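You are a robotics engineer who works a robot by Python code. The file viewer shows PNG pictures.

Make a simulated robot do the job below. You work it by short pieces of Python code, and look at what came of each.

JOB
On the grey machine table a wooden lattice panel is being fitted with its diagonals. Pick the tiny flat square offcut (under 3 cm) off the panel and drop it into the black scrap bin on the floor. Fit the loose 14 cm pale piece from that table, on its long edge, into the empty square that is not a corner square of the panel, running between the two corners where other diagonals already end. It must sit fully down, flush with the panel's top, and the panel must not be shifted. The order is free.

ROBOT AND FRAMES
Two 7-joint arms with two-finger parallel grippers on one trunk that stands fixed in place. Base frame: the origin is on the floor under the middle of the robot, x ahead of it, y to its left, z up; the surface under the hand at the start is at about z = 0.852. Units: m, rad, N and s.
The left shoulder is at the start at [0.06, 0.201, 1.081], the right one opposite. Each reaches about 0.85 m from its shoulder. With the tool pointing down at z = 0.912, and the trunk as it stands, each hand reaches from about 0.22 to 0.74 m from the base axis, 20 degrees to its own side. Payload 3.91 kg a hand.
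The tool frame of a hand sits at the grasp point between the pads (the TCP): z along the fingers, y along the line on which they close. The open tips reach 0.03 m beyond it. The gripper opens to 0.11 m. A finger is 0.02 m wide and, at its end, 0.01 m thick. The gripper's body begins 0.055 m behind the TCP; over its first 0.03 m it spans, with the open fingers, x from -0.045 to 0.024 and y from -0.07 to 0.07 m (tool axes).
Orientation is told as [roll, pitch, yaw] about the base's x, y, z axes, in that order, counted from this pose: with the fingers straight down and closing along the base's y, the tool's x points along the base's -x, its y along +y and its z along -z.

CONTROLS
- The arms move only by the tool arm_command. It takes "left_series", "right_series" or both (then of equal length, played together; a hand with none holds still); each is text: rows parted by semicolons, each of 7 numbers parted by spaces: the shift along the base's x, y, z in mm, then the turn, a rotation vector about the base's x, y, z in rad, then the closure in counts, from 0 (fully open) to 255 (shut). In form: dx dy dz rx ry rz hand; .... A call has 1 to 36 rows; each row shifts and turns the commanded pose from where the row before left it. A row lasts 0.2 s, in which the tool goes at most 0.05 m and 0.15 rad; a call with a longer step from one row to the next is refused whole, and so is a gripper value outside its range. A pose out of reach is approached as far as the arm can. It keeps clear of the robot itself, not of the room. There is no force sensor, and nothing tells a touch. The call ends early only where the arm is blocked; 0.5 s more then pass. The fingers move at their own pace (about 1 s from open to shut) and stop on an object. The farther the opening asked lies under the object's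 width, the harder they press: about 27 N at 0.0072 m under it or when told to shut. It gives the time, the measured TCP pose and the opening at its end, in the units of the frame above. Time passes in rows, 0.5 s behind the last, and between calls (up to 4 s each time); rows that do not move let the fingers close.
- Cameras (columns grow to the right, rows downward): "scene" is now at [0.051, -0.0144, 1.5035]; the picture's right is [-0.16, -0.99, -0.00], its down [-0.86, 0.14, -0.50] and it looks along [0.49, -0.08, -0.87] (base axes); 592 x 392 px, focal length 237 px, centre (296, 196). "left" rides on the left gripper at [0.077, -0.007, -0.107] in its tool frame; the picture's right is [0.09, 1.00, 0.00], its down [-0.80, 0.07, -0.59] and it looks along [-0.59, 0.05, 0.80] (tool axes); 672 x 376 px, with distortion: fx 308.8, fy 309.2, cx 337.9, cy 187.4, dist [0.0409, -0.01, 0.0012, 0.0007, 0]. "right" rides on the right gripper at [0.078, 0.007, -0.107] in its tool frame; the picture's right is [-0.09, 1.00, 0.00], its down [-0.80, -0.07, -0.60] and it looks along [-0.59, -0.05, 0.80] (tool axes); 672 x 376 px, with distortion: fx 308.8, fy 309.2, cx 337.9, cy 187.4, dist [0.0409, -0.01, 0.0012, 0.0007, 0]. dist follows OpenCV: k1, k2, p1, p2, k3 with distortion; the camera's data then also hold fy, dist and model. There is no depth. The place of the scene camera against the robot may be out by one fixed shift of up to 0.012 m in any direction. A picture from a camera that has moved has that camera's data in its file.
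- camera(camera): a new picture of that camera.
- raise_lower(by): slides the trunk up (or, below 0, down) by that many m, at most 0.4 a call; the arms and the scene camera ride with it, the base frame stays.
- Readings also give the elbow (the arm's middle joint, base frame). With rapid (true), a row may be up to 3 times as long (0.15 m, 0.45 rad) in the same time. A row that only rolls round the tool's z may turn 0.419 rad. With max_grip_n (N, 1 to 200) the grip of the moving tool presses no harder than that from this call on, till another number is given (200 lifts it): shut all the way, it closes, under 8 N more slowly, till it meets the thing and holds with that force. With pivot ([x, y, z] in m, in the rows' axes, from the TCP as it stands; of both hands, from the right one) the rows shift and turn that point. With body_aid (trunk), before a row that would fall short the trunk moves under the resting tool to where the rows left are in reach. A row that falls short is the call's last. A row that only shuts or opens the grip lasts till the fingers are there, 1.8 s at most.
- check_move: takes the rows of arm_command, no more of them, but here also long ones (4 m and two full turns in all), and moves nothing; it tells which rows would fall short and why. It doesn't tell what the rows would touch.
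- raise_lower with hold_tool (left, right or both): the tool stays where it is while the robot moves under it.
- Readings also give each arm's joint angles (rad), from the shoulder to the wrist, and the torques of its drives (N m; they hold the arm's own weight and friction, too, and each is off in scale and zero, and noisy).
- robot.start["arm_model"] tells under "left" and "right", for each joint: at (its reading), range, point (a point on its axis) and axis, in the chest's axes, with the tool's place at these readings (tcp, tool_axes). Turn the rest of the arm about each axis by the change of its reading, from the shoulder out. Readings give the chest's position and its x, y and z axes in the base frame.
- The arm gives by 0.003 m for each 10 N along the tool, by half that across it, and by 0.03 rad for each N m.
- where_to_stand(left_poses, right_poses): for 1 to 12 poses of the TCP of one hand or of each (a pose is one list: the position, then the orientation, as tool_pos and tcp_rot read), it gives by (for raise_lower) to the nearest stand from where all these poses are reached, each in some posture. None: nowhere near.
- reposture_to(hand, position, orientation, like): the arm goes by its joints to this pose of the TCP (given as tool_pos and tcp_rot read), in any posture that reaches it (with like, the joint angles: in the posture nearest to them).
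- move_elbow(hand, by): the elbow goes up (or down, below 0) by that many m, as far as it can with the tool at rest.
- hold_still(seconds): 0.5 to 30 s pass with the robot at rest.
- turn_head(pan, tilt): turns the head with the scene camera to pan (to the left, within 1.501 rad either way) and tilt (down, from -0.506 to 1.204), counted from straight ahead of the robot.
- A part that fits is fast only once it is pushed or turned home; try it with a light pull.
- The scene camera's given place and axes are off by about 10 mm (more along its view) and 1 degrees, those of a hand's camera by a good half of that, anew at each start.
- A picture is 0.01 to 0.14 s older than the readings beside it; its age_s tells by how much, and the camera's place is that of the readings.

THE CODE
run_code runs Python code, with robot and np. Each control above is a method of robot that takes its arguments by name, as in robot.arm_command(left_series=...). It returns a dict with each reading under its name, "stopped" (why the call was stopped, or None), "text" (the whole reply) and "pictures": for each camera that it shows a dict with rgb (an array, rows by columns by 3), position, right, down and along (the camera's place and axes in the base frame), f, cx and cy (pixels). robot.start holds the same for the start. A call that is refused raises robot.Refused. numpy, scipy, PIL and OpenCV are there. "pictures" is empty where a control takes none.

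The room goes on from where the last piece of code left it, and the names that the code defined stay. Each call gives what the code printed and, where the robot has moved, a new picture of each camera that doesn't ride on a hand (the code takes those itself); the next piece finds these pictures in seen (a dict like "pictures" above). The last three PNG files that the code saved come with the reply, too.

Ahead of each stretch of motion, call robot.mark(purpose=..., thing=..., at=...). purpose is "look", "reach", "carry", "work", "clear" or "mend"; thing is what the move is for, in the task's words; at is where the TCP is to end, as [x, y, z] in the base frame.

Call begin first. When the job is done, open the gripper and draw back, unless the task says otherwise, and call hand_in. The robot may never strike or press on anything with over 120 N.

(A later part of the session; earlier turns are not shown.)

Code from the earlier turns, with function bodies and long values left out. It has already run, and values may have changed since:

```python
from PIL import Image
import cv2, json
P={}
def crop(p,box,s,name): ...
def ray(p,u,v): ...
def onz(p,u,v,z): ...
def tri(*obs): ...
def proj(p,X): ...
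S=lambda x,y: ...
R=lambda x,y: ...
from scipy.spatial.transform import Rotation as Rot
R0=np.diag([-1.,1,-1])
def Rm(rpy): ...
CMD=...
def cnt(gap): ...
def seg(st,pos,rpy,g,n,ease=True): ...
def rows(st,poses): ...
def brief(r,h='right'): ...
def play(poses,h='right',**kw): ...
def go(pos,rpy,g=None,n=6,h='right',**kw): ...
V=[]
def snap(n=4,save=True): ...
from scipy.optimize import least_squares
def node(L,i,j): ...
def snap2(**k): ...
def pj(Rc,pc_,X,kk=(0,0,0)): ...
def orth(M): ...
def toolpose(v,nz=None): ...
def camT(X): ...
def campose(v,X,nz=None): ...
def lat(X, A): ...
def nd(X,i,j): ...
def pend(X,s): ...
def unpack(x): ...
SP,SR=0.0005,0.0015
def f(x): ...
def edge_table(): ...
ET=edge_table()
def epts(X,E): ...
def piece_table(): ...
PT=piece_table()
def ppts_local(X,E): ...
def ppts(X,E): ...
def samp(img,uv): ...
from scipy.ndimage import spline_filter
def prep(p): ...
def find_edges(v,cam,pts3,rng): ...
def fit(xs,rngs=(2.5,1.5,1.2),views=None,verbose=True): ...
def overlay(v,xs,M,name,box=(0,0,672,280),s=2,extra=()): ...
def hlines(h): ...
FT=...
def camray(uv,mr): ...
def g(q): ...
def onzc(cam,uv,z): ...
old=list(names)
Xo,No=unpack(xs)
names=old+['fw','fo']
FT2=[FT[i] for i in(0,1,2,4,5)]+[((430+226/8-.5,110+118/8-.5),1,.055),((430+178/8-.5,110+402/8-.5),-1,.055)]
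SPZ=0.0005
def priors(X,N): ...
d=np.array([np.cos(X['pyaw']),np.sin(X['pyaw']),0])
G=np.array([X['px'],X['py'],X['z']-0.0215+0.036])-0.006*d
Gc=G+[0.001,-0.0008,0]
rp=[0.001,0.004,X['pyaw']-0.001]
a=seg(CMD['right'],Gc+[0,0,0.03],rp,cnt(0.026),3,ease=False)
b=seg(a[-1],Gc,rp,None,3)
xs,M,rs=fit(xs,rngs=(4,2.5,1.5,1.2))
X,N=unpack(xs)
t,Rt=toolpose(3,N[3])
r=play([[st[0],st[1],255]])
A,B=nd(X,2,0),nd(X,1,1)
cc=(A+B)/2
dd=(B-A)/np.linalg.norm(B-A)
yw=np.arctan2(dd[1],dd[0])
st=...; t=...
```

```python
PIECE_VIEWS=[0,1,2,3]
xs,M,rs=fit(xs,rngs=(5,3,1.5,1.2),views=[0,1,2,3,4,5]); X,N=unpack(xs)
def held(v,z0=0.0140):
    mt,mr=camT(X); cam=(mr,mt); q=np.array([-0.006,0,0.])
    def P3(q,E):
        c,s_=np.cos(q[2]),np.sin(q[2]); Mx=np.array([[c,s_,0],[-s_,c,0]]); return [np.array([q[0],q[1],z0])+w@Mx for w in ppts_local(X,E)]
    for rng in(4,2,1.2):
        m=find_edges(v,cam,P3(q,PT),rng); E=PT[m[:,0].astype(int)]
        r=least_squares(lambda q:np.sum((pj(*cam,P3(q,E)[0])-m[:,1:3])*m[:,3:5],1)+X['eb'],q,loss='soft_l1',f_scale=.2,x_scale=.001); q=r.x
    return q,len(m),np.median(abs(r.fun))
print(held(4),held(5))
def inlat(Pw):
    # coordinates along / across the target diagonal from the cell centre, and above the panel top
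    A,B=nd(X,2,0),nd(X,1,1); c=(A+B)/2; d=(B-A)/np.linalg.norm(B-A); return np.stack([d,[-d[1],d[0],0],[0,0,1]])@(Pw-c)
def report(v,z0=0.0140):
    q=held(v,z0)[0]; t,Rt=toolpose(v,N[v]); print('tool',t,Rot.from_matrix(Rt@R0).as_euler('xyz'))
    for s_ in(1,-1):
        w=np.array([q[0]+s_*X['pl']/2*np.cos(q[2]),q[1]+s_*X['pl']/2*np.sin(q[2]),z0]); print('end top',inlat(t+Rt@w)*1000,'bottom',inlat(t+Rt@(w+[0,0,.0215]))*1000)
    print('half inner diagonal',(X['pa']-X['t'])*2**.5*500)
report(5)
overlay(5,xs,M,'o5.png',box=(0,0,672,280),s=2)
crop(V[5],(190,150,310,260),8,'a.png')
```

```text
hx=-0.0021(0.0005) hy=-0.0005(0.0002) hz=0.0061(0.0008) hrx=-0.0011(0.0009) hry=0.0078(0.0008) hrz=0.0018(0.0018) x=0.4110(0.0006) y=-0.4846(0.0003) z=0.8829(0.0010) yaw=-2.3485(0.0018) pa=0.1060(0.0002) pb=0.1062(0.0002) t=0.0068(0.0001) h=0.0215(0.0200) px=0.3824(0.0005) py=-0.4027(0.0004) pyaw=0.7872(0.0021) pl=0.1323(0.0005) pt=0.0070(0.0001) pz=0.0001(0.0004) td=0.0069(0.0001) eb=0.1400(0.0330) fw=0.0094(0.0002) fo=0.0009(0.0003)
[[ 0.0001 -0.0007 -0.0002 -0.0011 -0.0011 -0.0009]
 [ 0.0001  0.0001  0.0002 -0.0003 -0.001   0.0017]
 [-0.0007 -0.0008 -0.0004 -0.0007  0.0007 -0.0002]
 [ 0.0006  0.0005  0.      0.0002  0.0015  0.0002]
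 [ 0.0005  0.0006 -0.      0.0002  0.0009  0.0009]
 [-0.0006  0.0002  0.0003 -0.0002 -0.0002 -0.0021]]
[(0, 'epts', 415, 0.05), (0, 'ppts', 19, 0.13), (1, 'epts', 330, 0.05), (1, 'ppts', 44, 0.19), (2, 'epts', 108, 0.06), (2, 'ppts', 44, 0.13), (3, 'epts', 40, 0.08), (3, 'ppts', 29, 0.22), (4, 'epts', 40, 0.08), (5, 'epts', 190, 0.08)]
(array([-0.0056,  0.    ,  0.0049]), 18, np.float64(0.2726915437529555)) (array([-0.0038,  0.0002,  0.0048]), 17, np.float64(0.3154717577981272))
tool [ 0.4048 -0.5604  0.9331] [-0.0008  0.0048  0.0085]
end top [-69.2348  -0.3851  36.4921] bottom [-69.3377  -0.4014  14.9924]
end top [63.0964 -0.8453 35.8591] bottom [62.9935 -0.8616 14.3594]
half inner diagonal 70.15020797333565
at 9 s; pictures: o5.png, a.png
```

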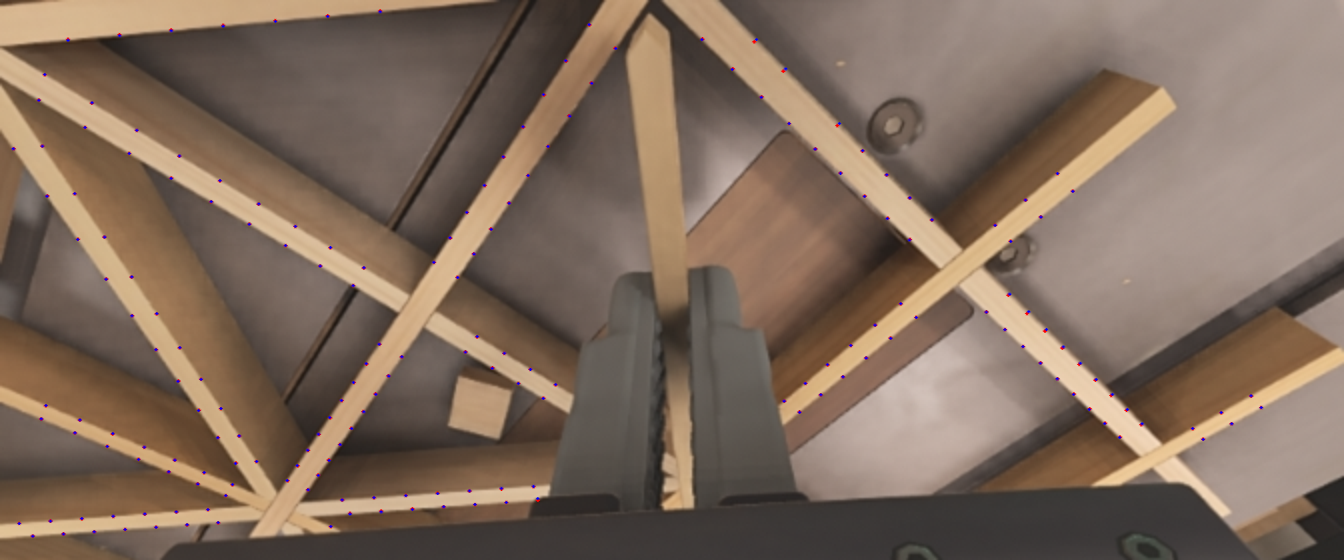

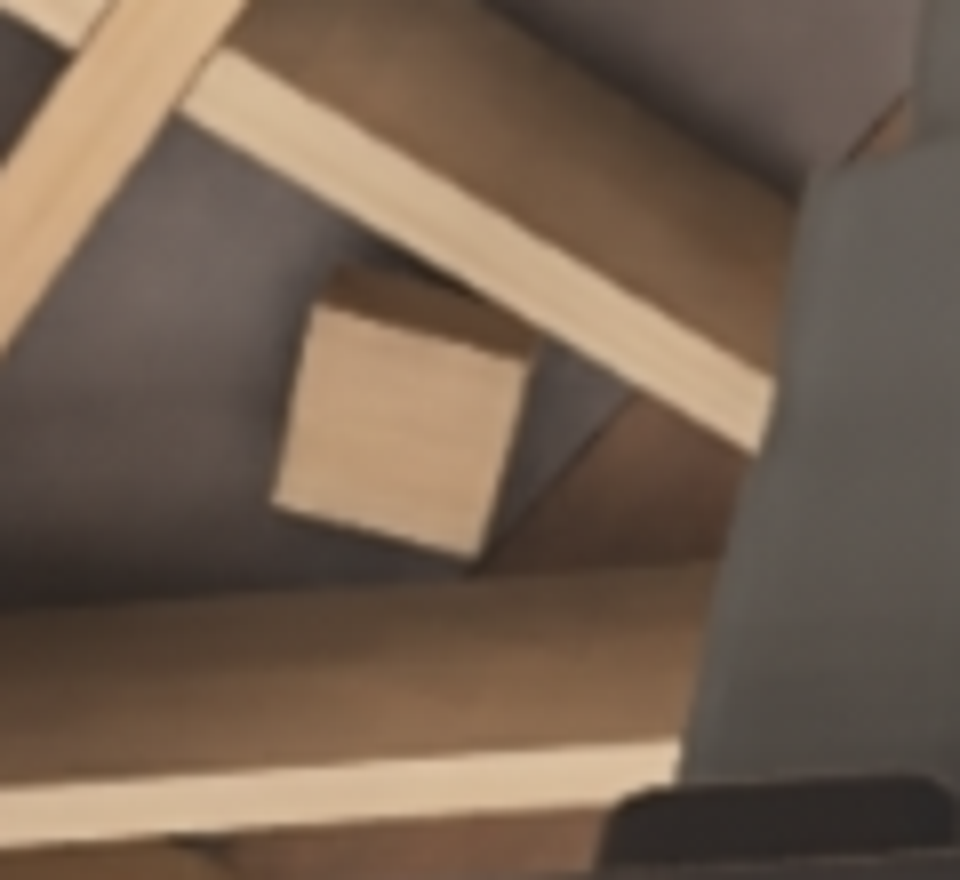

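```python
ims=[]
mt,mr=camT(X)
for v in(3,4,5):
    box=(300,0,350,50); s_=10
    im=np.array(Image.fromarray(V[v]['rgb']).crop(box).resize((500,500),Image.BICUBIC))
    for z in(0.014,0.0355):
        for x,y in[(0.0602,0),(0.0567,0.0035),(0.0567,-0.0035)]:
            q=pj(mr,mt,[x,y+0.0003,z])[0]; cv2.circle(im,tuple(((q+.5-box[:2])*s_).astype(int).tolist()),2,(255,0,0) if z<.02 else (0,0,255),-1)
    ims.append(im)
Image.fromarray(np.hstack(ims)).save('a.png')
Image.fromarray(np.hstack([np.array(Image.fromarray(V[v]['rgb']).crop((290,0,390,270)).resize((400,1080),Image.BICUBIC)) for v in(3,4,5)])).save('b.png')
```

```text
at 9 s; pictures: a.png, b.png
```

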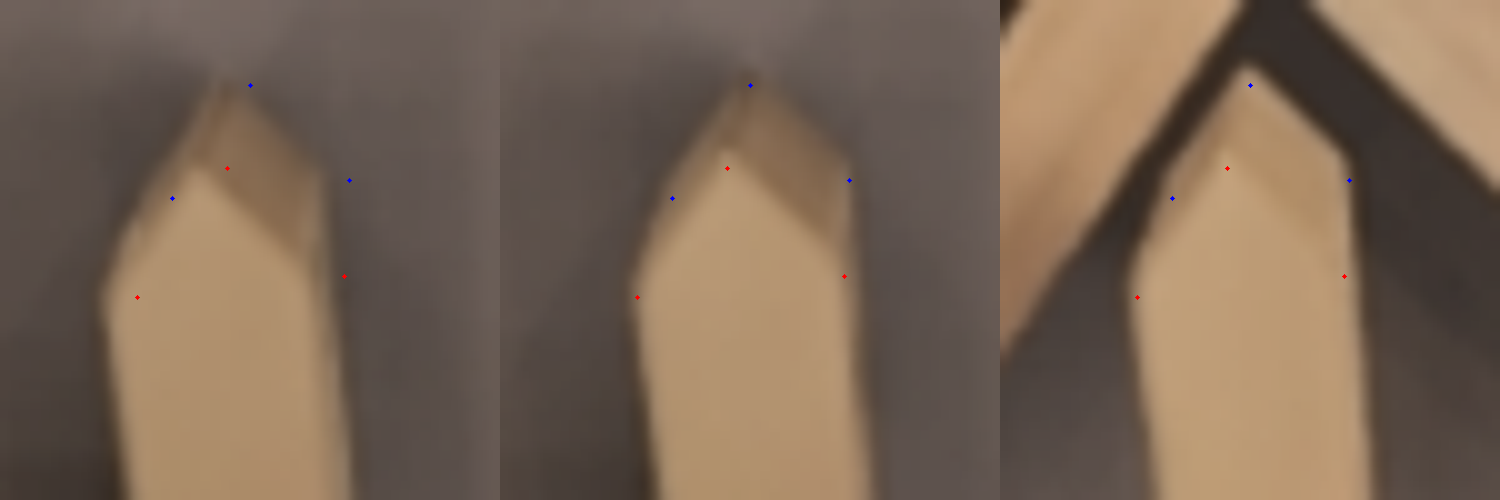

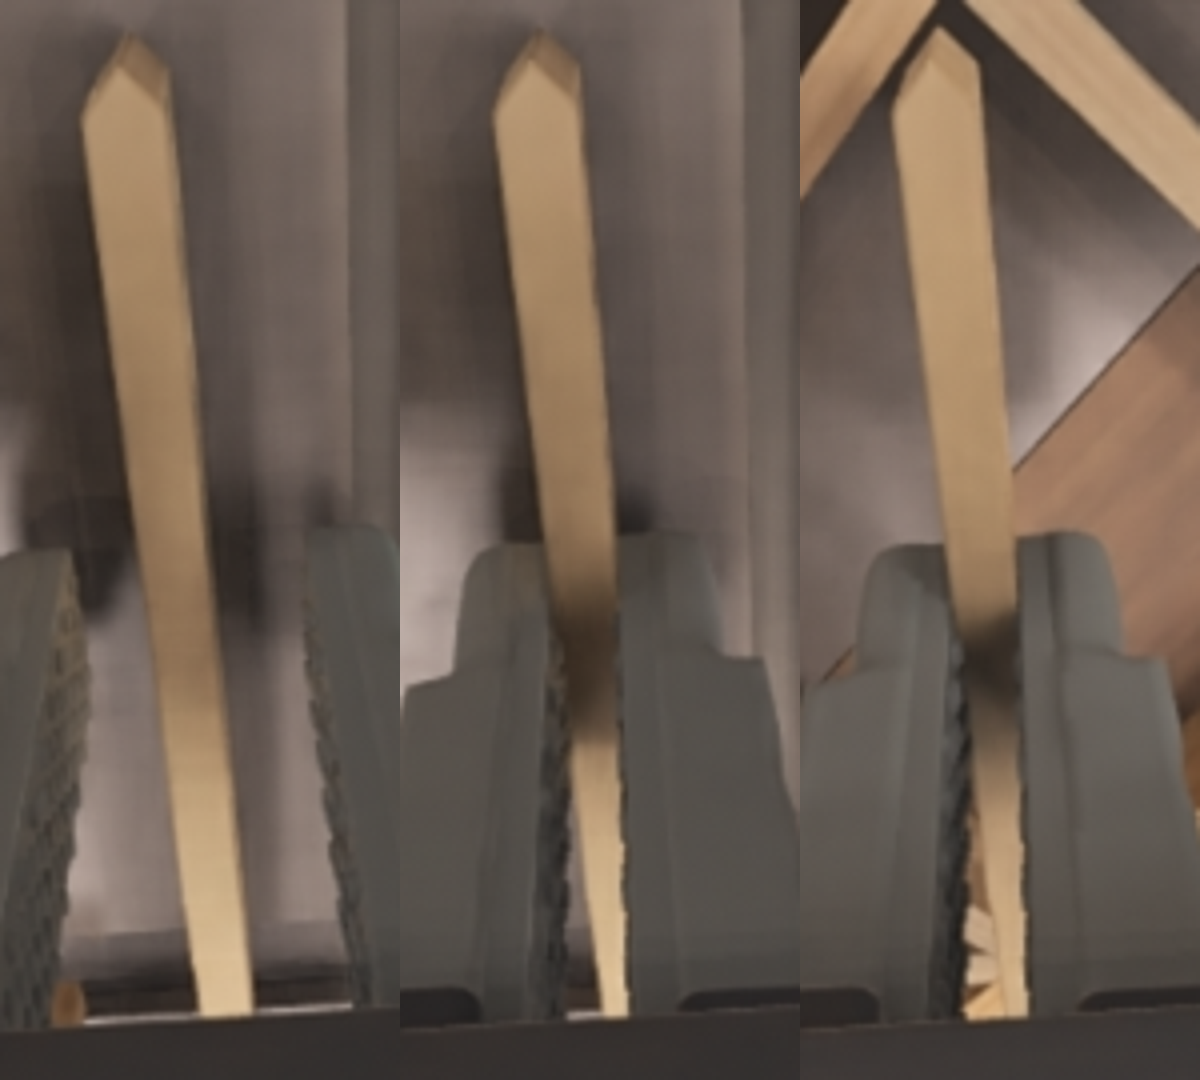

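```python
HQ=np.array([-0.0054,0.0001,0.002])
def report(v,z0=0.0140):
    q=HQ; t,Rt=toolpose(v,N[v]); print('tool',t,Rot.from_matrix(Rt@R0).as_euler('xyz')); out=[]
    for s_ in(1,-1):
        w=np.array([q[0]+s_*X['pl']/2*np.cos(q[2]),q[1]+s_*X['pl']/2*np.sin(q[2]),z0]); out.append(inlat(t+Rt@w)); print('end top',out[-1]*1000,'bottom',inlat(t+Rt@(w+[0,0,.0215]))*1000)
    return out
o=report(5); c=(o[0]+o[1])/2
e=CMD['right'][1].as_euler('xyz')
go(CMD['right'][0]+[-c[0],-c[1],0.0240-c[2]],e+[0,-0.003,0],None,n=3); snap2()
xs,M,rs=fit(xs,rngs=(4,2,1.2)); X,N=unpack(xs); o=report(6)
```

```text
tool [ 0.4048 -0.5604  0.9331] [-0.0008  0.0048  0.0085]
end top [-67.6695  -0.6285  36.4848] bottom [-67.7724  -0.6448  14.9851]
end top [64.6624 -0.7214 35.8515] bottom [64.5595 -0.7377 14.3518]
t 10.2 stopped None pos [0.4061, -0.5585, 0.922] rot [0.0, -0.002, 0.008] gap 0.0058
  cmd [ 0.4084 -0.5597  0.9211] [0.002  0.001  0.0066] q [0.778, 0.564, 0.049, 1.401, -0.346, 0.958, -0.581] tau [-2.9, -15.67, 1.56, -5.14, 0.08, -0.05, 0.03] chest [0.0023, -0.0008, 1.0805]
hx=-0.0020(0.0004) hy=-0.0005(0.0002) hz=0.0059(0.0008) hrx=-0.0006(0.0008) hry=0.0078(0.0008) hrz=0.0018(0.0017) x=0.4109(0.0005) y=-0.4846(0.0003) z=0.8834(0.0009) yaw=-2.3483(0.0017) pa=0.1060(0.0002) pb=0.1061(0.0002) t=0.0069(0.0001) h=0.0215(0.0200) px=0.3823(0.0005) py=-0.4028(0.0004) pyaw=0.7872(0.0020) pl=0.1323(0.0005) pt=0.0070(0.0001) pz=0.0001(0.0004) td=0.0069(0.0001) eb=0.1295(0.0310) fw=0.0095(0.0002) fo=0.0010(0.0003)
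[[ 0.0002 -0.0007 -0.0001 -0.0009 -0.0012 -0.0008]
 [ 0.0002  0.0001  0.0004 -0.0001 -0.0009  0.0017]
 [-0.0007 -0.0008 -0.0003 -0.0006  0.0007 -0.0002]
 [ 0.0006  0.0005  0.0002  0.0001  0.0015  0.0003]
 [ 0.0006  0.0005  0.0001  0.      0.0008  0.0009]
 [-0.0006  0.0002  0.0005  0.0001 -0.0002 -0.002 ]
 [-0.0002  0.0001 -0.0008 -0.0007 -0.     -0.0004]]
[(0, 'epts', 415, 0.05), (0, 'ppts', 19, 0.13), (1, 'epts', 330, 0.05), (1, 'ppts', 44, 0.18), (2, 'epts', 108, 0.06), (2, 'ppts', 44, 0.13), (3, 'epts', 40, 0.11), (3, 'ppts', 29, 0.21), (4, 'epts', 40, 0.11), (5, 'epts', 191, 0.08), (6, 'epts', 161, 0.08)]
tool [ 0.4059 -0.5595  0.9208] [-0.0004 -0.0018  0.0101]
end top [-66.3611   0.1766  23.3746] bottom [-66.3225   0.1683   1.8747]
end top [65.8999  0.2901 23.6122] bottom [65.9386  0.2818  2.1123]
at 10 s; pictures: scene, v6.png
```

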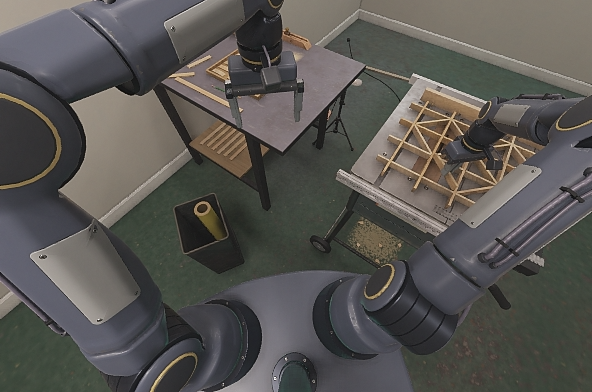

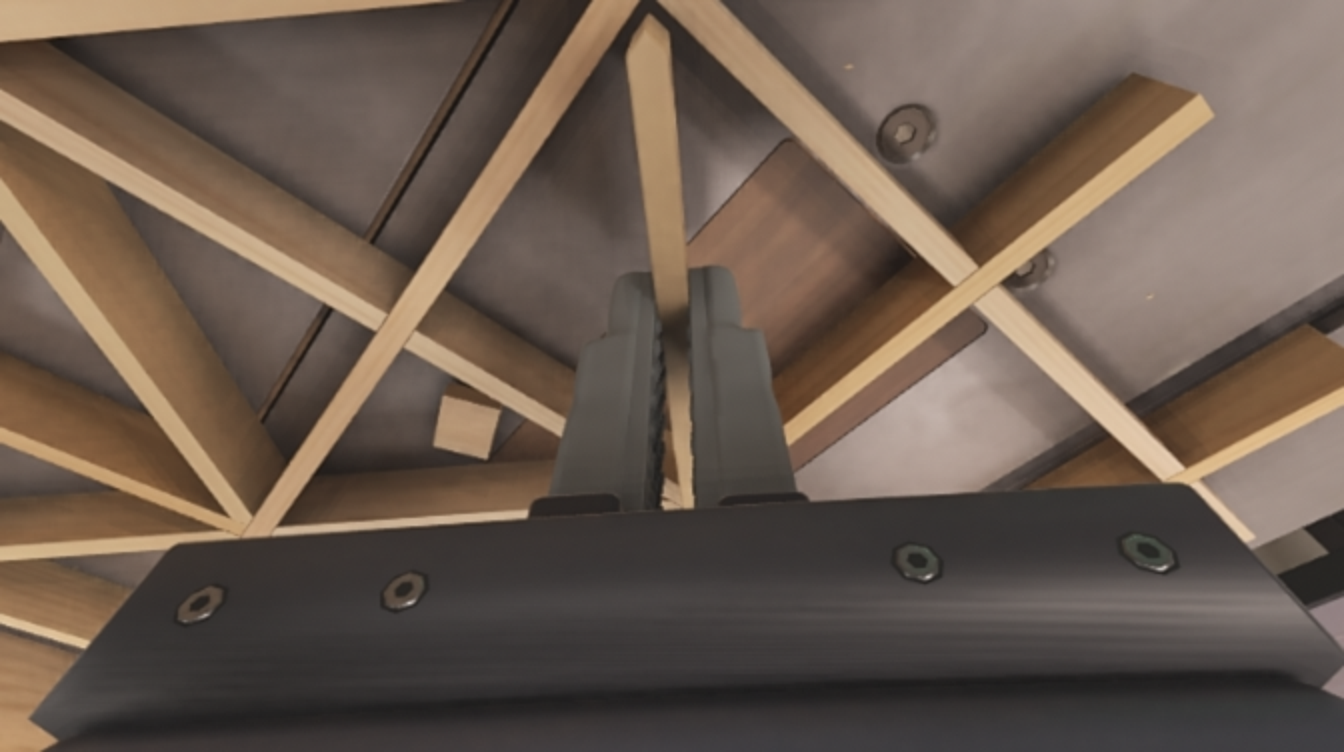

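```python
st=CMD['right']; poses=[[st[0]+[0.0002,-0.0002,-dz],st[1],255] for dz in(0.003,0.008,0.015,0.0205,0.0238)]
play(poses); snap2()
xs,M,rs=fit(xs,rngs=(4,2,1.2)); X,N=unpack(xs); o=report(7)
Image.fromarray(np.hstack([np.array(Image.fromarray(V[v]['rgb']).crop((290,0,360,60)).resize((700,600),Image.BICUBIC)) for v in(6,7)])).save('b.png')
```

```text
t 11.6 stopped None pos [0.4062, -0.5603, 0.9067] rot [-0.005, -0.003, 0.008] gap 0.0058
  cmd [ 0.4086 -0.5599  0.8973] [0.002  0.001  0.0066] q [0.782, 0.595, 0.042, 1.401, -0.353, 0.923, -0.576] tau [-3.28, -7.29, 1.65, -1.75, 0.46, -0.88, 0.11] chest [-0.0001, 0.0004, 1.0819]
hx=-0.0020(0.0004) hy=-0.0005(0.0002) hz=0.0059(0.0007) hrx=-0.0007(0.0007) hry=0.0076(0.0007) hrz=0.0018(0.0016) x=0.4108(0.0005) y=-0.4846(0.0003) z=0.8835(0.0009) yaw=-2.3485(0.0016) pa=0.1060(0.0002) pb=0.1061(0.0002) t=0.0068(0.0000) h=0.0215(0.0200) px=0.3823(0.0005) py=-0.4028(0.0004) pyaw=0.7872(0.0019) pl=0.1322(0.0005) pt=0.0070(0.0001) pz=0.0001(0.0004) td=0.0069(0.0001) eb=0.1362(0.0294) fw=0.0095(0.0002) fo=0.0010(0.0003)
[[ 0.0002 -0.0007 -0.0001 -0.0008 -0.0011 -0.0009]
 [ 0.0002  0.0001  0.0004 -0.0001 -0.0007  0.0017]
 [-0.0007 -0.0008 -0.0002 -0.0006  0.0007 -0.0002]
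 [ 0.0006  0.0005  0.0002  0.0001  0.0015  0.0002]
 [ 0.0006  0.0005  0.0001  0.      0.0008  0.0009]
 [-0.0006  0.0002  0.0006  0.0001  0.     -0.0021]
 [-0.0002  0.0001 -0.0007 -0.0006  0.0001 -0.0006]
 [-0.      0.0001 -0.0003 -0.0002 -0.0007  0.0005]]
[(0, 'epts', 415, 0.05), (0, 'ppts', 19, 0.14), (1, 'epts', 330, 0.05), (1, 'ppts', 44, 0.18), (2, 'epts', 108, 0.06), (2, 'ppts', 44, 0.13), (3, 'epts', 40, 0.11), (3, 'ppts', 29, 0.21), (4, 'epts', 40, 0.1), (5, 'epts', 191, 0.08), (6, 'epts', 161, 0.07), (7, 'epts', 134, 0.07)]
tool [ 0.4056 -0.5598  0.9068] [-0.0064 -0.0046  0.0105]
end top [-66.4852  -0.2396   8.992 ] bottom [-66.385   -0.3773 -12.5073]
end top [65.7372 -0.0776  9.6069] bottom [ 65.8373  -0.2153 -11.8924]
at 12 s; pictures: scene, v7.png, b.png
```

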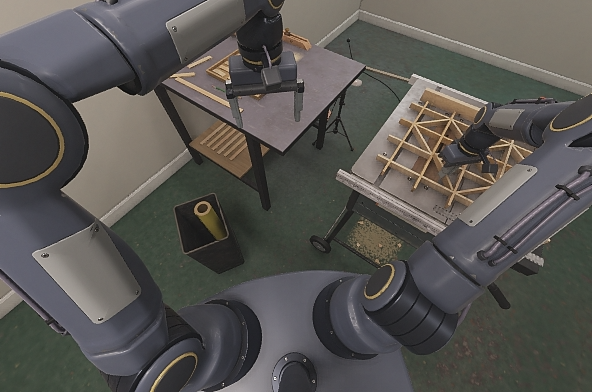

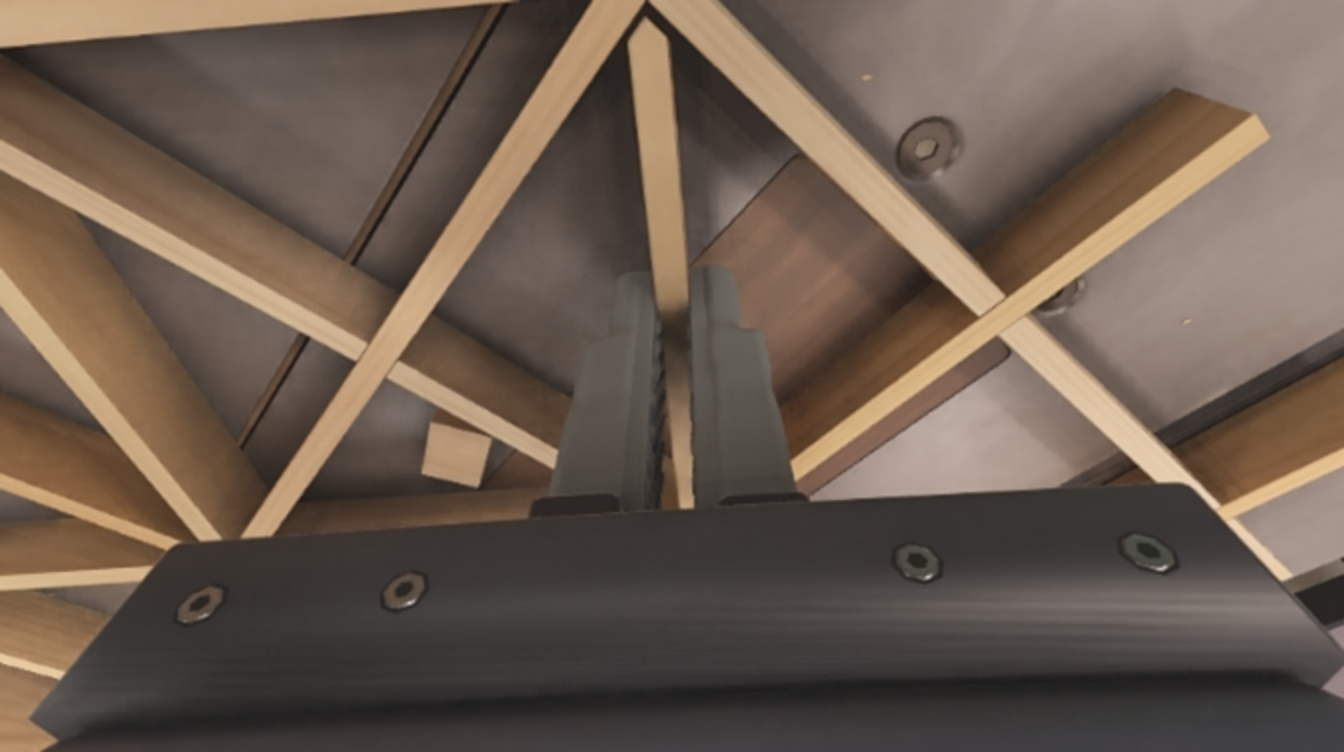

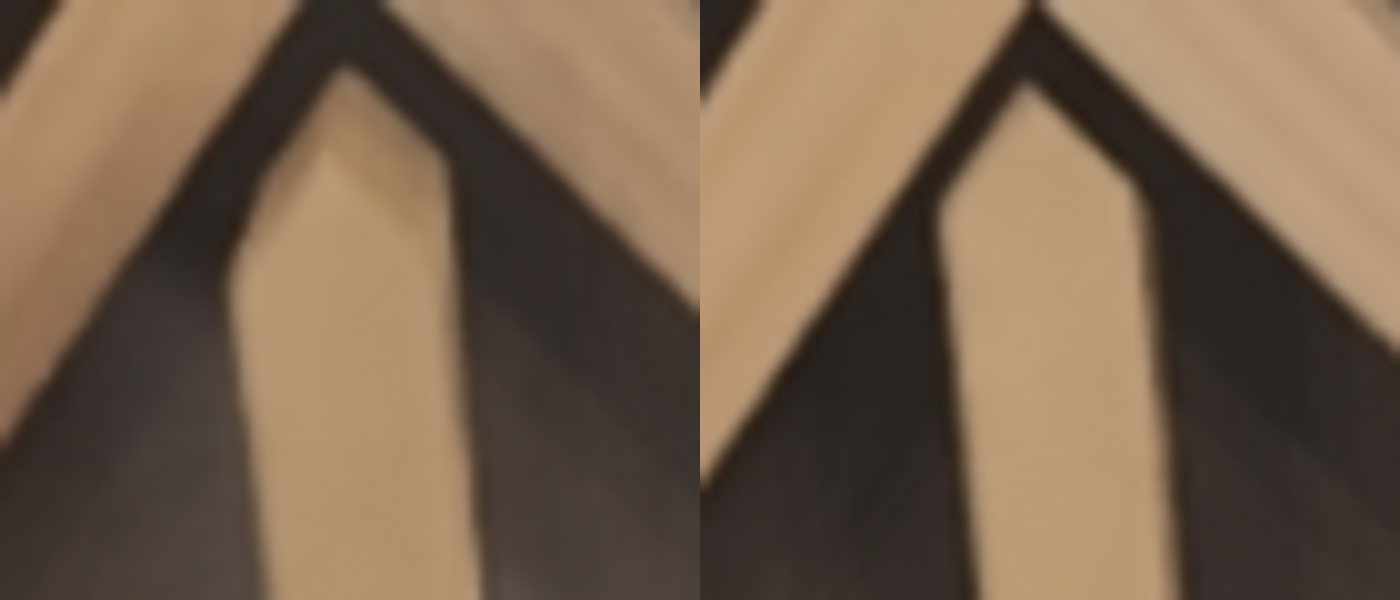

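```python
ims=[robot.camera(camera='scene')['pictures']['scene'] for i in range(8)]
SC=dict(ims[-1]); SC['rgb']=np.mean([i['rgb'] for i in ims],0).round().astype(np.uint8)
crop(SC,(405,125,485,195),12,'a.png')
crop(P['scene'],(368,165,432,210),16,'b.png')
def zoom(v,Pw,half,s_,extra=()):
    cam=campose(v,X,N[v]); c=pj(*cam,Pw)[0]; box=(int(c[0])-half,int(c[1])-half,int(c[0])+half,int(c[1])+half)
    im=np.array(Image.fromarray(V[v]['rgb']).crop(box).resize((2*half*s_,)*2,Image.BICUBIC))
    for poly,col in extra:
        for q in pj(*cam,np.array(poly)): cv2.circle(im,tuple(((q+.5-box[:2])*s_).astype(int).tolist()),2,col,-1)
    return im
ex=[(ppts(X,PT)[0],(255,0,0)),([pend(X,1),pend(X,-1)],(0,0,255))]
Image.fromarray(np.vstack([np.hstack([zoom(v,pend(X,s_),16,14,ex) for v in(1,2)]+[zoom(0 if s_>0 else 2,nd(X,1,1),32,7)]) for s_ in(1,-1)])).save('c.png')
```

```text
at 12 s; pictures: a.png, b.png, c.png
```

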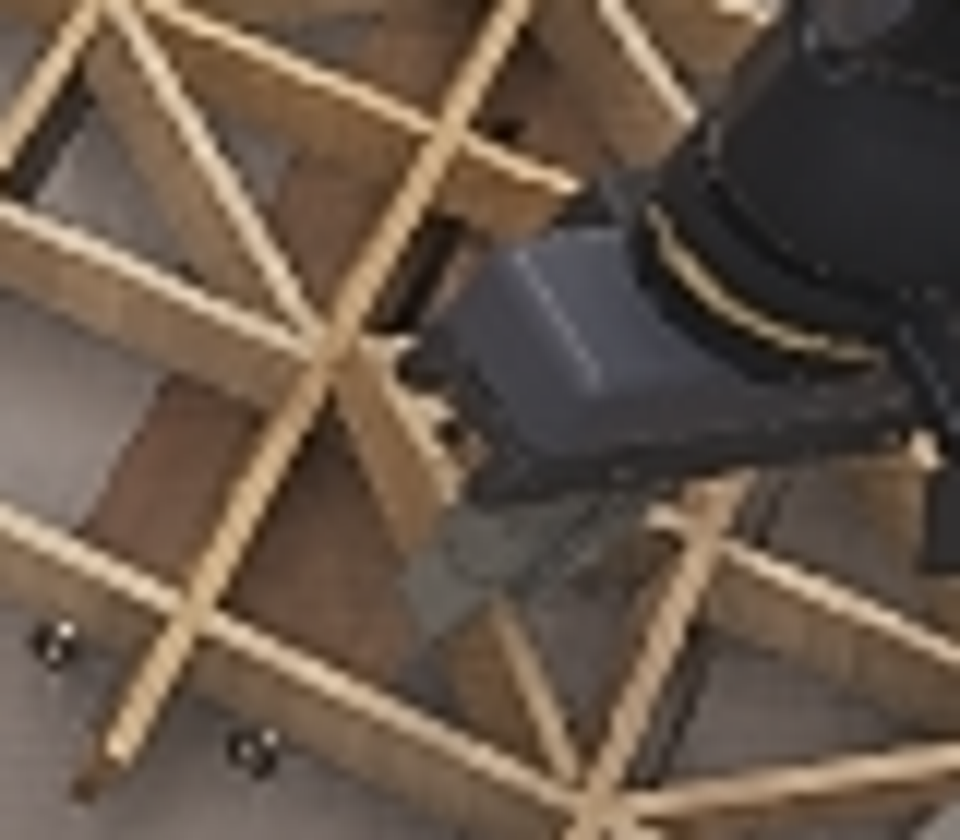

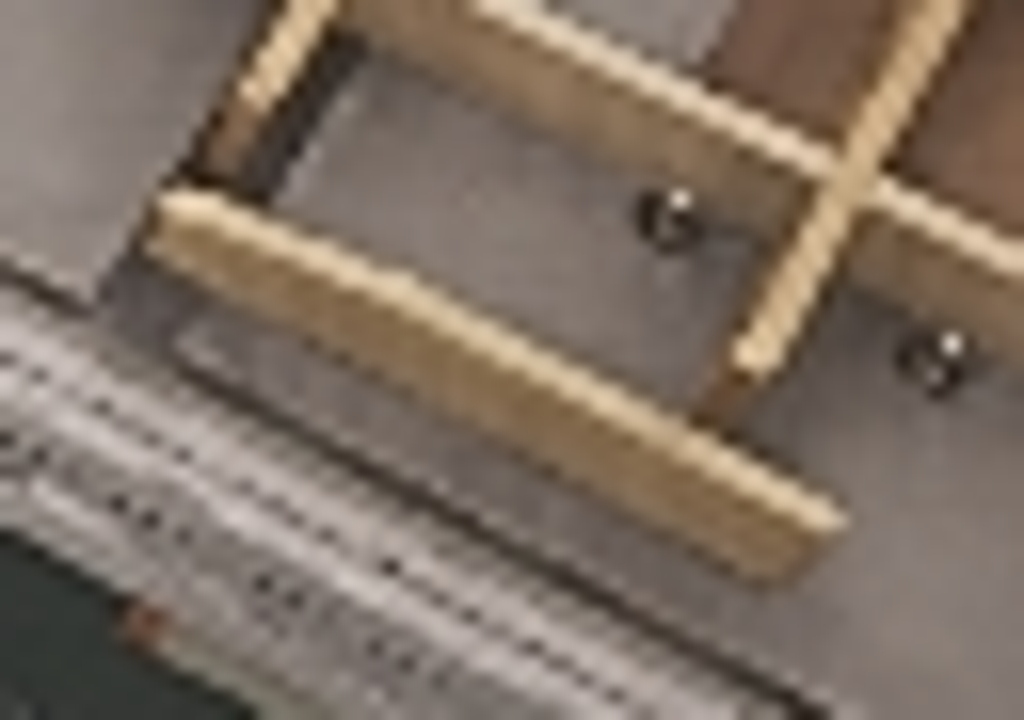

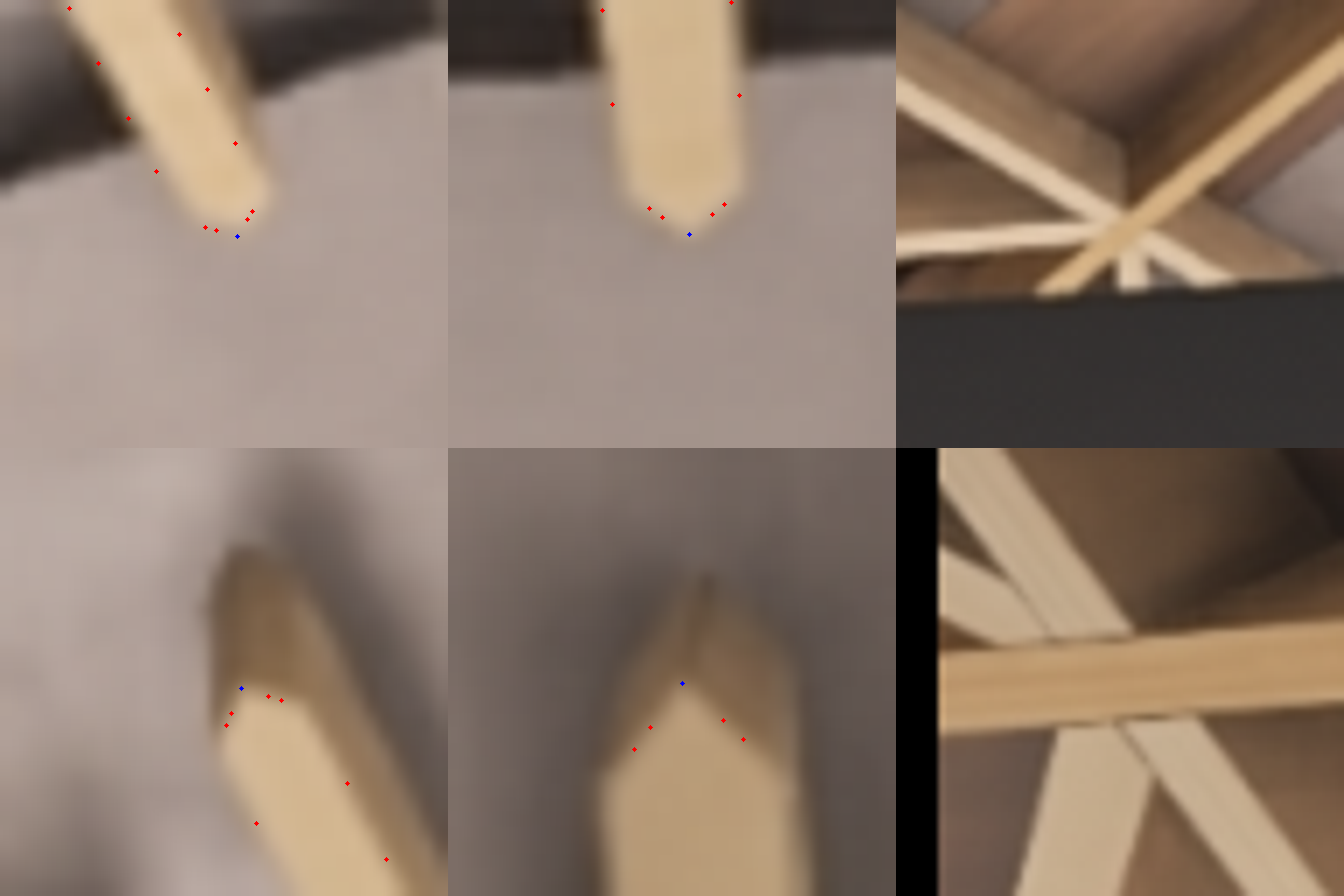

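```python
# register the scene picture of the start on the lattice model
sp=P['scene']; simg=sp['rgb'].astype(float); ssp=np.stack([spline_filter(simg[...,c],3) for c in range(3)],-1)
Rs=orth(np.stack([sp['right'],sp['down'],sp['along']],1))
def spj(q,Pw,base=(Rs,sp['position'])):
    Rr=Rot.from_rotvec(q[3:6]).as_matrix()@base[0]; c=(np.atleast_2d(Pw)-base[1]-q[:3])@Rr
    return np.stack([296+237.3*c[:,0]/c[:,2],196+237.3*c[:,1]/c[:,2]],1)
sn={(0,0):(302,507),(0,1):(365,408),(0,2):(425,318),(1,0):(455,583),(1,1):(514,475),(1,2):(565,380),(1,3):(610,293),(2,0):(625,665),(2,1):(668,549),(2,2):(714,447),(2,3):(755,355),(3,0):(803,755),(3,1):(842,632),(3,2):(880,520),(3,3):(912,422),(4,0):(997,848),(4,2):(1052,595)}
W=np.array([nd(X,*k) for k in sn]); U=np.array([(330+x/5-.5,60+y/5-.5) for x,y in sn.values()])
r=least_squares(lambda q:np.concatenate([(spj(q,W)-U).ravel()/.4,q[:3]/.01,q[3:]/.02]),np.zeros(6),x_scale=.001); qs=r.x; print(qs,np.std(r.fun[:-6])*.4)
# ridge refinement
Cc=epts(X,ET[ET[:,5]==1]); 
for it in range(3):
    a=spj(qs,Cc[2]); t=spj(qs,Cc[1])-spj(qs,Cc[0]); t/=np.linalg.norm(t,axis=1)[:,None]; n=np.stack([-t[:,1],t[:,0]],1); ss=np.arange(-1.5,1.51,.05)
    pr=samp(ssp,a[:,None,None]+ss[None,:,None,None]*n[:,None,None]+np.array([-1,0,1])[None,None,:,None]*t[:,None,None]).mean(2)[...,:2].mean(-1)
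    k=pr.argmax(1); ok=(k>0)&(k<len(ss)-1)&(pr.max(1)>170); m=a+ss[k][:,None]*n
    r=least_squares(lambda q:np.concatenate([np.sum((spj(q,Cc[2][ok])-m[ok])*n[ok],1)/.2,q[:3]/.01,q[3:]/.02]),qs,x_scale=.001,loss='soft_l1'); qs=r.x
print(qs,ok.sum(),np.median(abs(r.fun))*.2)
def sover(img,box,s_,polys,name,q=None):
    im=np.array(Image.fromarray(img).crop(box).resize(((box[2]-box[0])*s_,(box[3]-box[1])*s_),Image.BICUBIC))
    for poly,col in polys:
        u=((spj(qs if q is None else q,np.array(poly))+.5-box[:2])*s_).astype(np.int32); cv2.polylines(im,[u],False,col,1,cv2.LINE_AA)
    Image.fromarray(im).save(name)
def outline(c,d,l,t,up=np.array([0,0,1.])):
    n=np.cross(up,d); return np.array([c+d*a+n*b for a,b in[(l/2,0),(l/2-t/2,t/2),(-l/2+t/2,t/2),(-l/2,0),(-l/2+t/2,-t/2),(l/2-t/2,-t/2),(l/2,0)]])
pcn=(pend(X,1)+pend(X,-1))/2; pd=np.array([np.cos(X['pyaw']),np.sin(X['pyaw']),0]); ol=outline(pcn,pd,X['pl'],X['pt'])
cam2=campose(2,X,N[2]); stubs=[[onzc(cam2,np.array(u)/3-.5,X['z']) for u in us] for us in([(800,264),(872,258),(877,291),(800,298)],[(860,667),(940,661),(941,682),(860,687)])]
sover(sp['rgb'],(368,165,432,210),18,[(ol,(255,0,0)),(ol-[0,0,.0215],(0,0,255))]+[(s_,(0,255,0)) for s_ in stubs],'a.png')
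```

```text
[ 0.0048  0.002   0.008  -0.0086  0.0128 -0.0089] 0.31148422721800695
[ 0.0035  0.0022 -0.0012 -0.0144  0.0077 -0.0086] 392 0.052566080502638585
at 12 s; pictures: a.png
```

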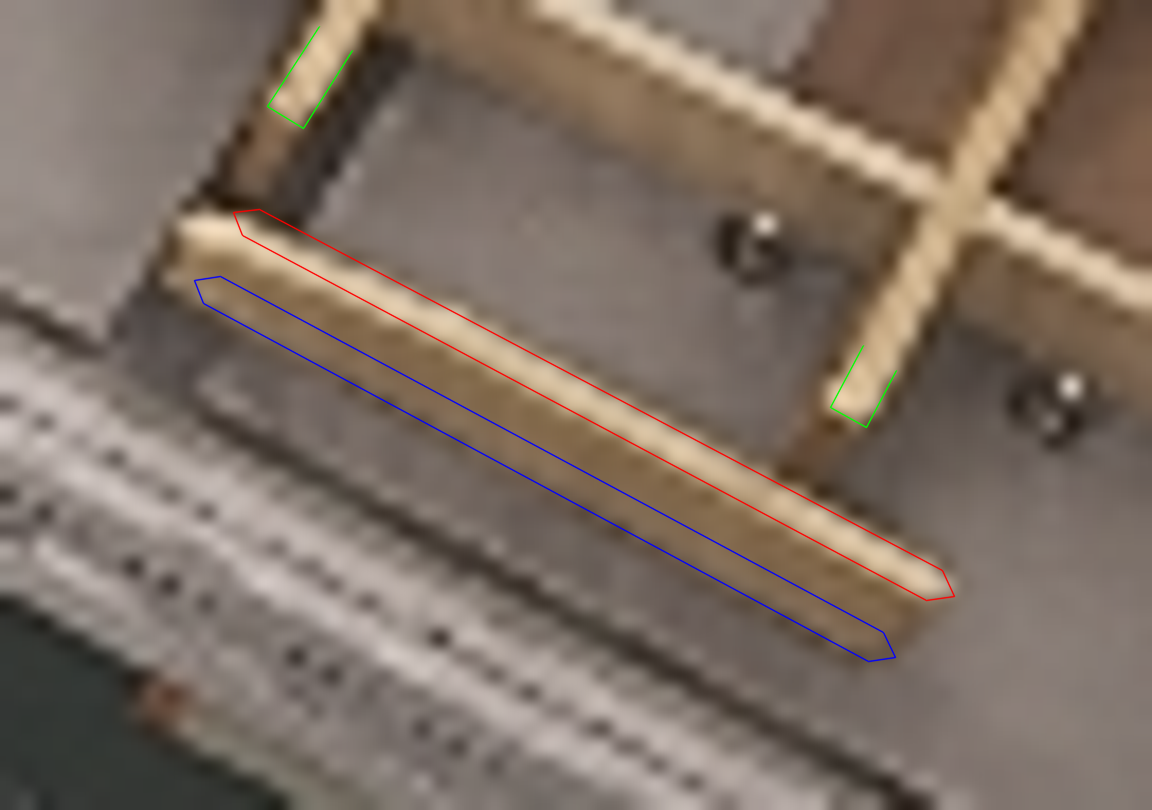

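```python
import matplotlib; matplotlib.use('Agg'); import matplotlib.pyplot as plt
nn=np.array([-pd[1],pd[0],0])
aa=np.arange(-.08,.09,.0005); zz=np.arange(.02,-.045,-.0005)
Gd=pcn+aa[None,:,None]*pd+zz[:,None,None]*np.array([0,0,1.])
fig,ax=plt.subplots(3,1,figsize=(14,15))
im=samp(ssp,spj(qs,Gd.reshape(-1,3)).reshape(*Gd.shape[:2],2)); ax[0].imshow(np.clip(im/255,0,1),extent=[-80,90,-45,20]); ax[0].grid(alpha=.3)
Gs=Gd+nn*0.0035
c1=campose(1,X,N[1]); im=samp(V[1]['sp'],pj(*c1,Gs.reshape(-1,3)).reshape(*Gd.shape[:2],2)); ax[1].imshow(np.clip(im/255,0,1),extent=[-80,90,-45,20]); ax[1].grid(alpha=.3)
bb=np.arange(.015,-.015,-.0002); Gt=pcn+aa[None,:,None]*pd+bb[:,None,None]*nn
im=samp(V[2]['sp'],pj(*cam2,Gt.reshape(-1,3)).reshape(*Gt.shape[:2],2)); ax[2].imshow(np.clip(im/255,0,1),extent=[-80,90,-15,15],aspect=2); ax[2].grid(alpha=.3)
plt.tight_layout(); plt.savefig('a.png',dpi=80); plt.close()
for a_ in np.arange(-.06,.075,.008):
    z_=np.arange(-.012,.012,.0002); g_=pcn+(a_+np.array([-.003,0,.003]))[None,:,None]*pd+z_[:,None,None]*np.array([0,0,1.])
    pr=samp(ssp,spj(qs,g_.reshape(-1,3)).reshape(len(z_),3,2)).mean(1)[:,:2].mean(1); print(round(a_,3),round(z_[pr.argmax()]*1000,1),pr.max().round())
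```

```text
Traceback (most recent call last):
  File "code21", line 2, in <module>
    import matplotlib; matplotlib.use('Agg'); import matplotlib.pyplot as plt
    ^^^^^^^^^^^^^^^^^
ModuleNotFoundError: No module named 'matplotlib'
at 12 s; pictures: none, as the robot has not moved
```

```python
nn=np.array([-pd[1],pd[0],0]); st_=.000125
aa=np.arange(-.08,.09,st_); zz=np.arange(.01,-.035,-st_)
def grid(im,vals):
    im=np.ascontiguousarray(np.clip(im,0,255).astype(np.uint8))
    for a_ in np.arange(-.07,.085,.01):
        x=int(round((a_+.08)/st_)); cv2.line(im,(x,0),(x,14),(255,255,255),1); cv2.putText(im,'%d'%round(a_*1000),(x+2,28),0,.45,(255,255,255),1)
        for y in vals: cv2.circle(im,(x,int(y)),2,(255,0,0),-1)
    return im
Gd=pcn+aa[None,:,None]*pd+zz[:,None,None]*np.array([0,0,1.])
i1=grid(samp(ssp,spj(qs,Gd.reshape(-1,3)).reshape(*Gd.shape[:2],2)),[80,80+172])
Gs=Gd-nn*0.0035 if (campose(1,X,N[1])[1]-pcn)@nn<0 else Gd+nn*0.0035
c1=campose(1,X,N[1]); i2=grid(samp(V[1]['sp'],pj(*c1,Gs.reshape(-1,3)).reshape(*Gd.shape[:2],2)),[80,80+172])
bb=np.arange(.015,-.015,-st_); Gt=pcn+aa[None,:,None]*pd+bb[:,None,None]*nn
i3=grid(samp(V[2]['sp'],pj(*cam2,Gt.reshape(-1,3)).reshape(*Gt.shape[:2],2)),[120-28,120+28])
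Image.fromarray(np.vstack([i1,i2,i3])).save('a.png')
print((c1[1]-pcn)@nn,(cam2[1]-pcn)@nn,(sp['position']-pcn)@nn,(sp['position']-pcn)@pd)
for a_ in np.arange(-.06,.075,.008):
    z_=np.arange(-.012,.012,.0002); g_=pcn+(a_+np.array([-.003,0,.003]))[None,:,None]*pd+z_[:,None,None]*np.array([0,0,1.])
    pr=samp(ssp,spj(qs,g_.reshape(-1,3)).reshape(len(z_),3,2)).mean(1)[:,:2].mean(1); print(round(a_,3),round(z_[pr.argmax()]*1000,1),pr.max().round())
```

```text
0.049649396703213354 0.009785098306032088 0.5088098519818309 0.04130670026304469
-0.06 0.0 206.0
-0.052 0.0 212.0
-0.044 0.2 213.0
-0.036 0.4 193.0
-0.028 0.0 186.0
-0.02 0.0 209.0
-0.012 0.2 206.0
-0.004 0.0 204.0
0.004 0.2 211.0
0.012 0.0 206.0
0.02 0.4 203.0
0.028 -0.4 211.0
0.036 -1.6 216.0
0.044 -2.8 213.0
0.052 -3.8 214.0
0.06 -4.6 221.0
0.068 -7.2 218.0
at 12 s; pictures: a.png
```

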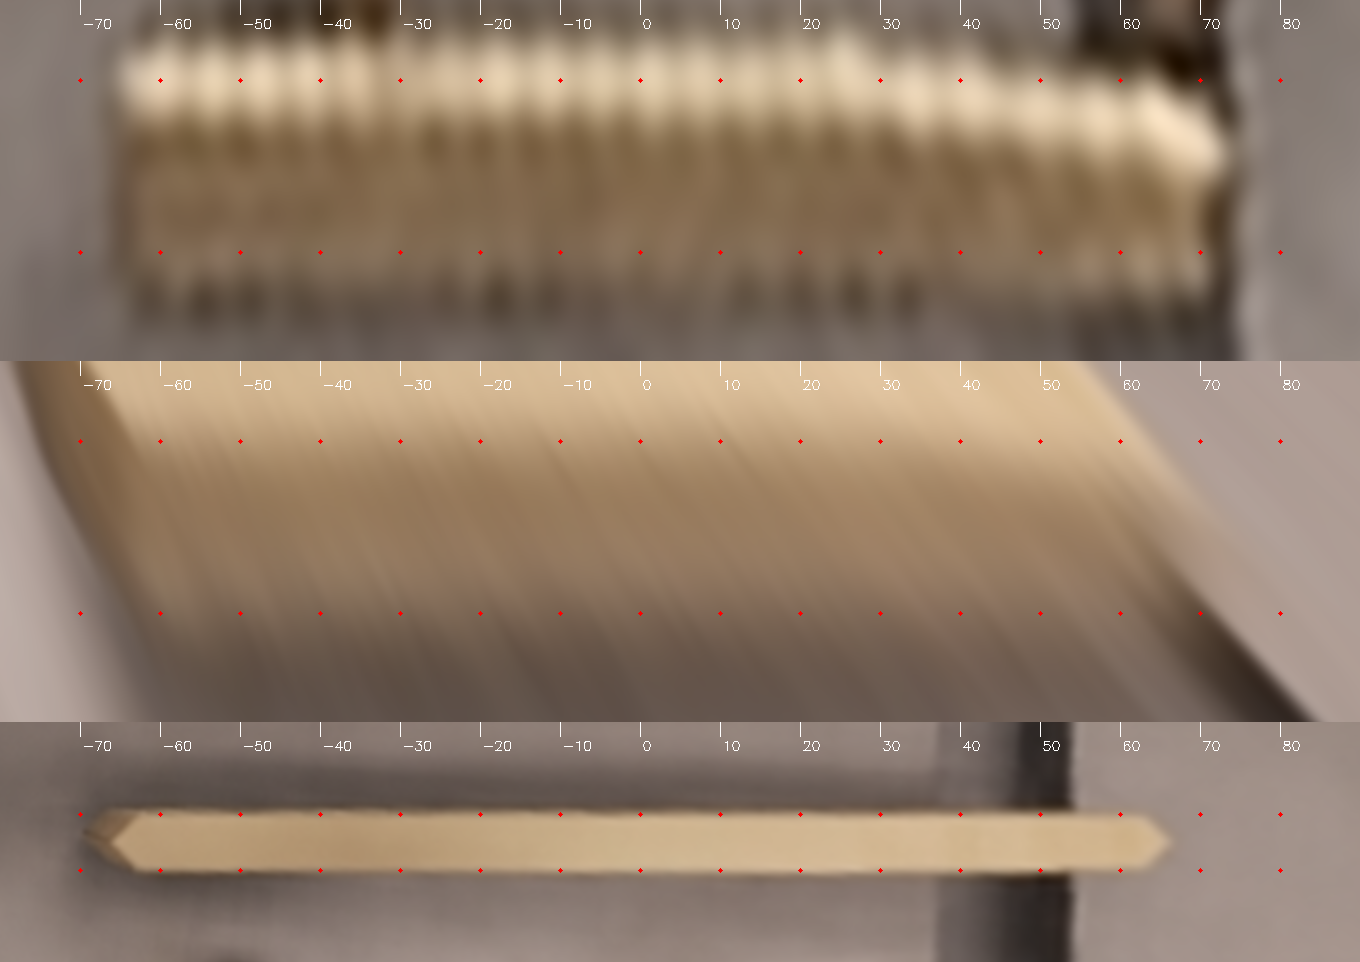

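```python
# strip height from the bottom edges
hs=[]
for v in(2,5,6,7):
    cam=campose(v,X,N[v]); E=ET[(ET[:,4]>.3)&(ET[:,4]<.7)]; a3,b3,c3=epts(X,E); face=np.sum((a3-c3)*(cam[1]-a3),1)/np.linalg.norm(a3-c3,axis=1)>.05
    for k in np.where(face)[0]:
        h_=np.arange(.016,.027,.0001); uv=pj(*cam,a3[k]-h_[:,None]*[0,0,1.])
        if (a3[k]-cam[1])@cam[0][:,2]<.05 or uv.min()<4 or uv[:,0].max()>667 or uv[:,1].max()>270 or V[v]['mask'][int(uv[50,1]),int(uv[50,0])]: continue
        pr=samp(V[v]['sp'],uv); w=pr[:,0]-pr[:,2]; g_=w[:-10]-w[10:]
        if g_.max()>8 and 0<g_.argmax()<len(g_)-1: hs.append(h_[g_.argmax()+5])
print('h',np.percentile(hs,[25,50,75]),len(hs))
H=float(np.median(hs)); LP=0.138
cam=campose(7,X,N[7]); tip=onzc(cam,(322.2,7.3),X['z']-0.0003); print('near top tip',inlat(tip)*1000)
# has the panel moved? compare table features (screws) between views 6 and 7
for uv5,uv6,uv7 in [((895,126),(907,133),(928,148))]:
    print([inlat(onzc(campose(v,X,N[v]),np.array(u)/2-.5,X['z']-H))*1000 for v,u in((5,uv5),(6,uv6),(7,uv7))], inlat(onzc(cam2,np.array((645,86))/3-.5,X['z']-H))*1000)
def edge_scan(v,row,c0,c1,sign):
    cs=np.arange(c0,c1,.05); pr=samp(V[v]['sp'],np.stack([np.tile(cs,(3,1)),row+np.array([-1,0,1.])[:,None]+0*cs],-1)).mean(0)[:,0]
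    g_=(pr[20:]-pr[:-20])*sign; return cs[g_.argmax()+10]
for v in(4,6,7):
    print(v,[(r_,round(edge_scan(v,r_,308+r_*.09,320+r_*.09,1),2),round(edge_scan(v,r_,330+r_*.07,340+r_*.07,-1),2)) for r_ in(35,50,70,90,110,125)])
```

```text
h [0.023  0.0231 0.0232] 48
near top tip [-67.6046  -0.4507  -0.3   ]
[array([-32.1279,  60.4224, -23.1   ]), array([-32.2916,  60.5622, -23.1   ]), array([-32.893 ,  60.4327, -23.1   ])] [-32.2787  60.4249 -23.1   ]
4 [(35, np.float64(313.55), np.float64(334.65)), (50, np.float64(315.5), np.float64(336.7)), (70, np.float64(317.65), np.float64(337.7)), (90, np.float64(320.45), np.float64(340.3)), (110, np.float64(322.6), np.float64(341.5)), (125, np.float64(324.5), np.float64(343.05))]
6 [(35, np.float64(313.4), np.float64(335.45)), (50, np.float64(315.4), np.float64(336.6)), (70, np.float64(317.55), np.float64(338.5)), (90, np.float64(320.4), np.float64(340.0)), (110, np.float64(322.7), np.float64(341.5)), (125, np.float64(324.75), np.float64(341.8))]
7 [(35, np.float64(315.1), np.float64(334.65)), (50, np.float64(316.5), np.float64(336.45)), (70, np.float64(318.75), np.float64(338.25)), (90, np.float64(320.8), np.float64(339.5)), (110, np.float64(323.35), np.float64(341.25)), (125, np.float64(324.7), np.float64(342.4))]
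at 12 s; pictures: none, as the robot has not moved
```

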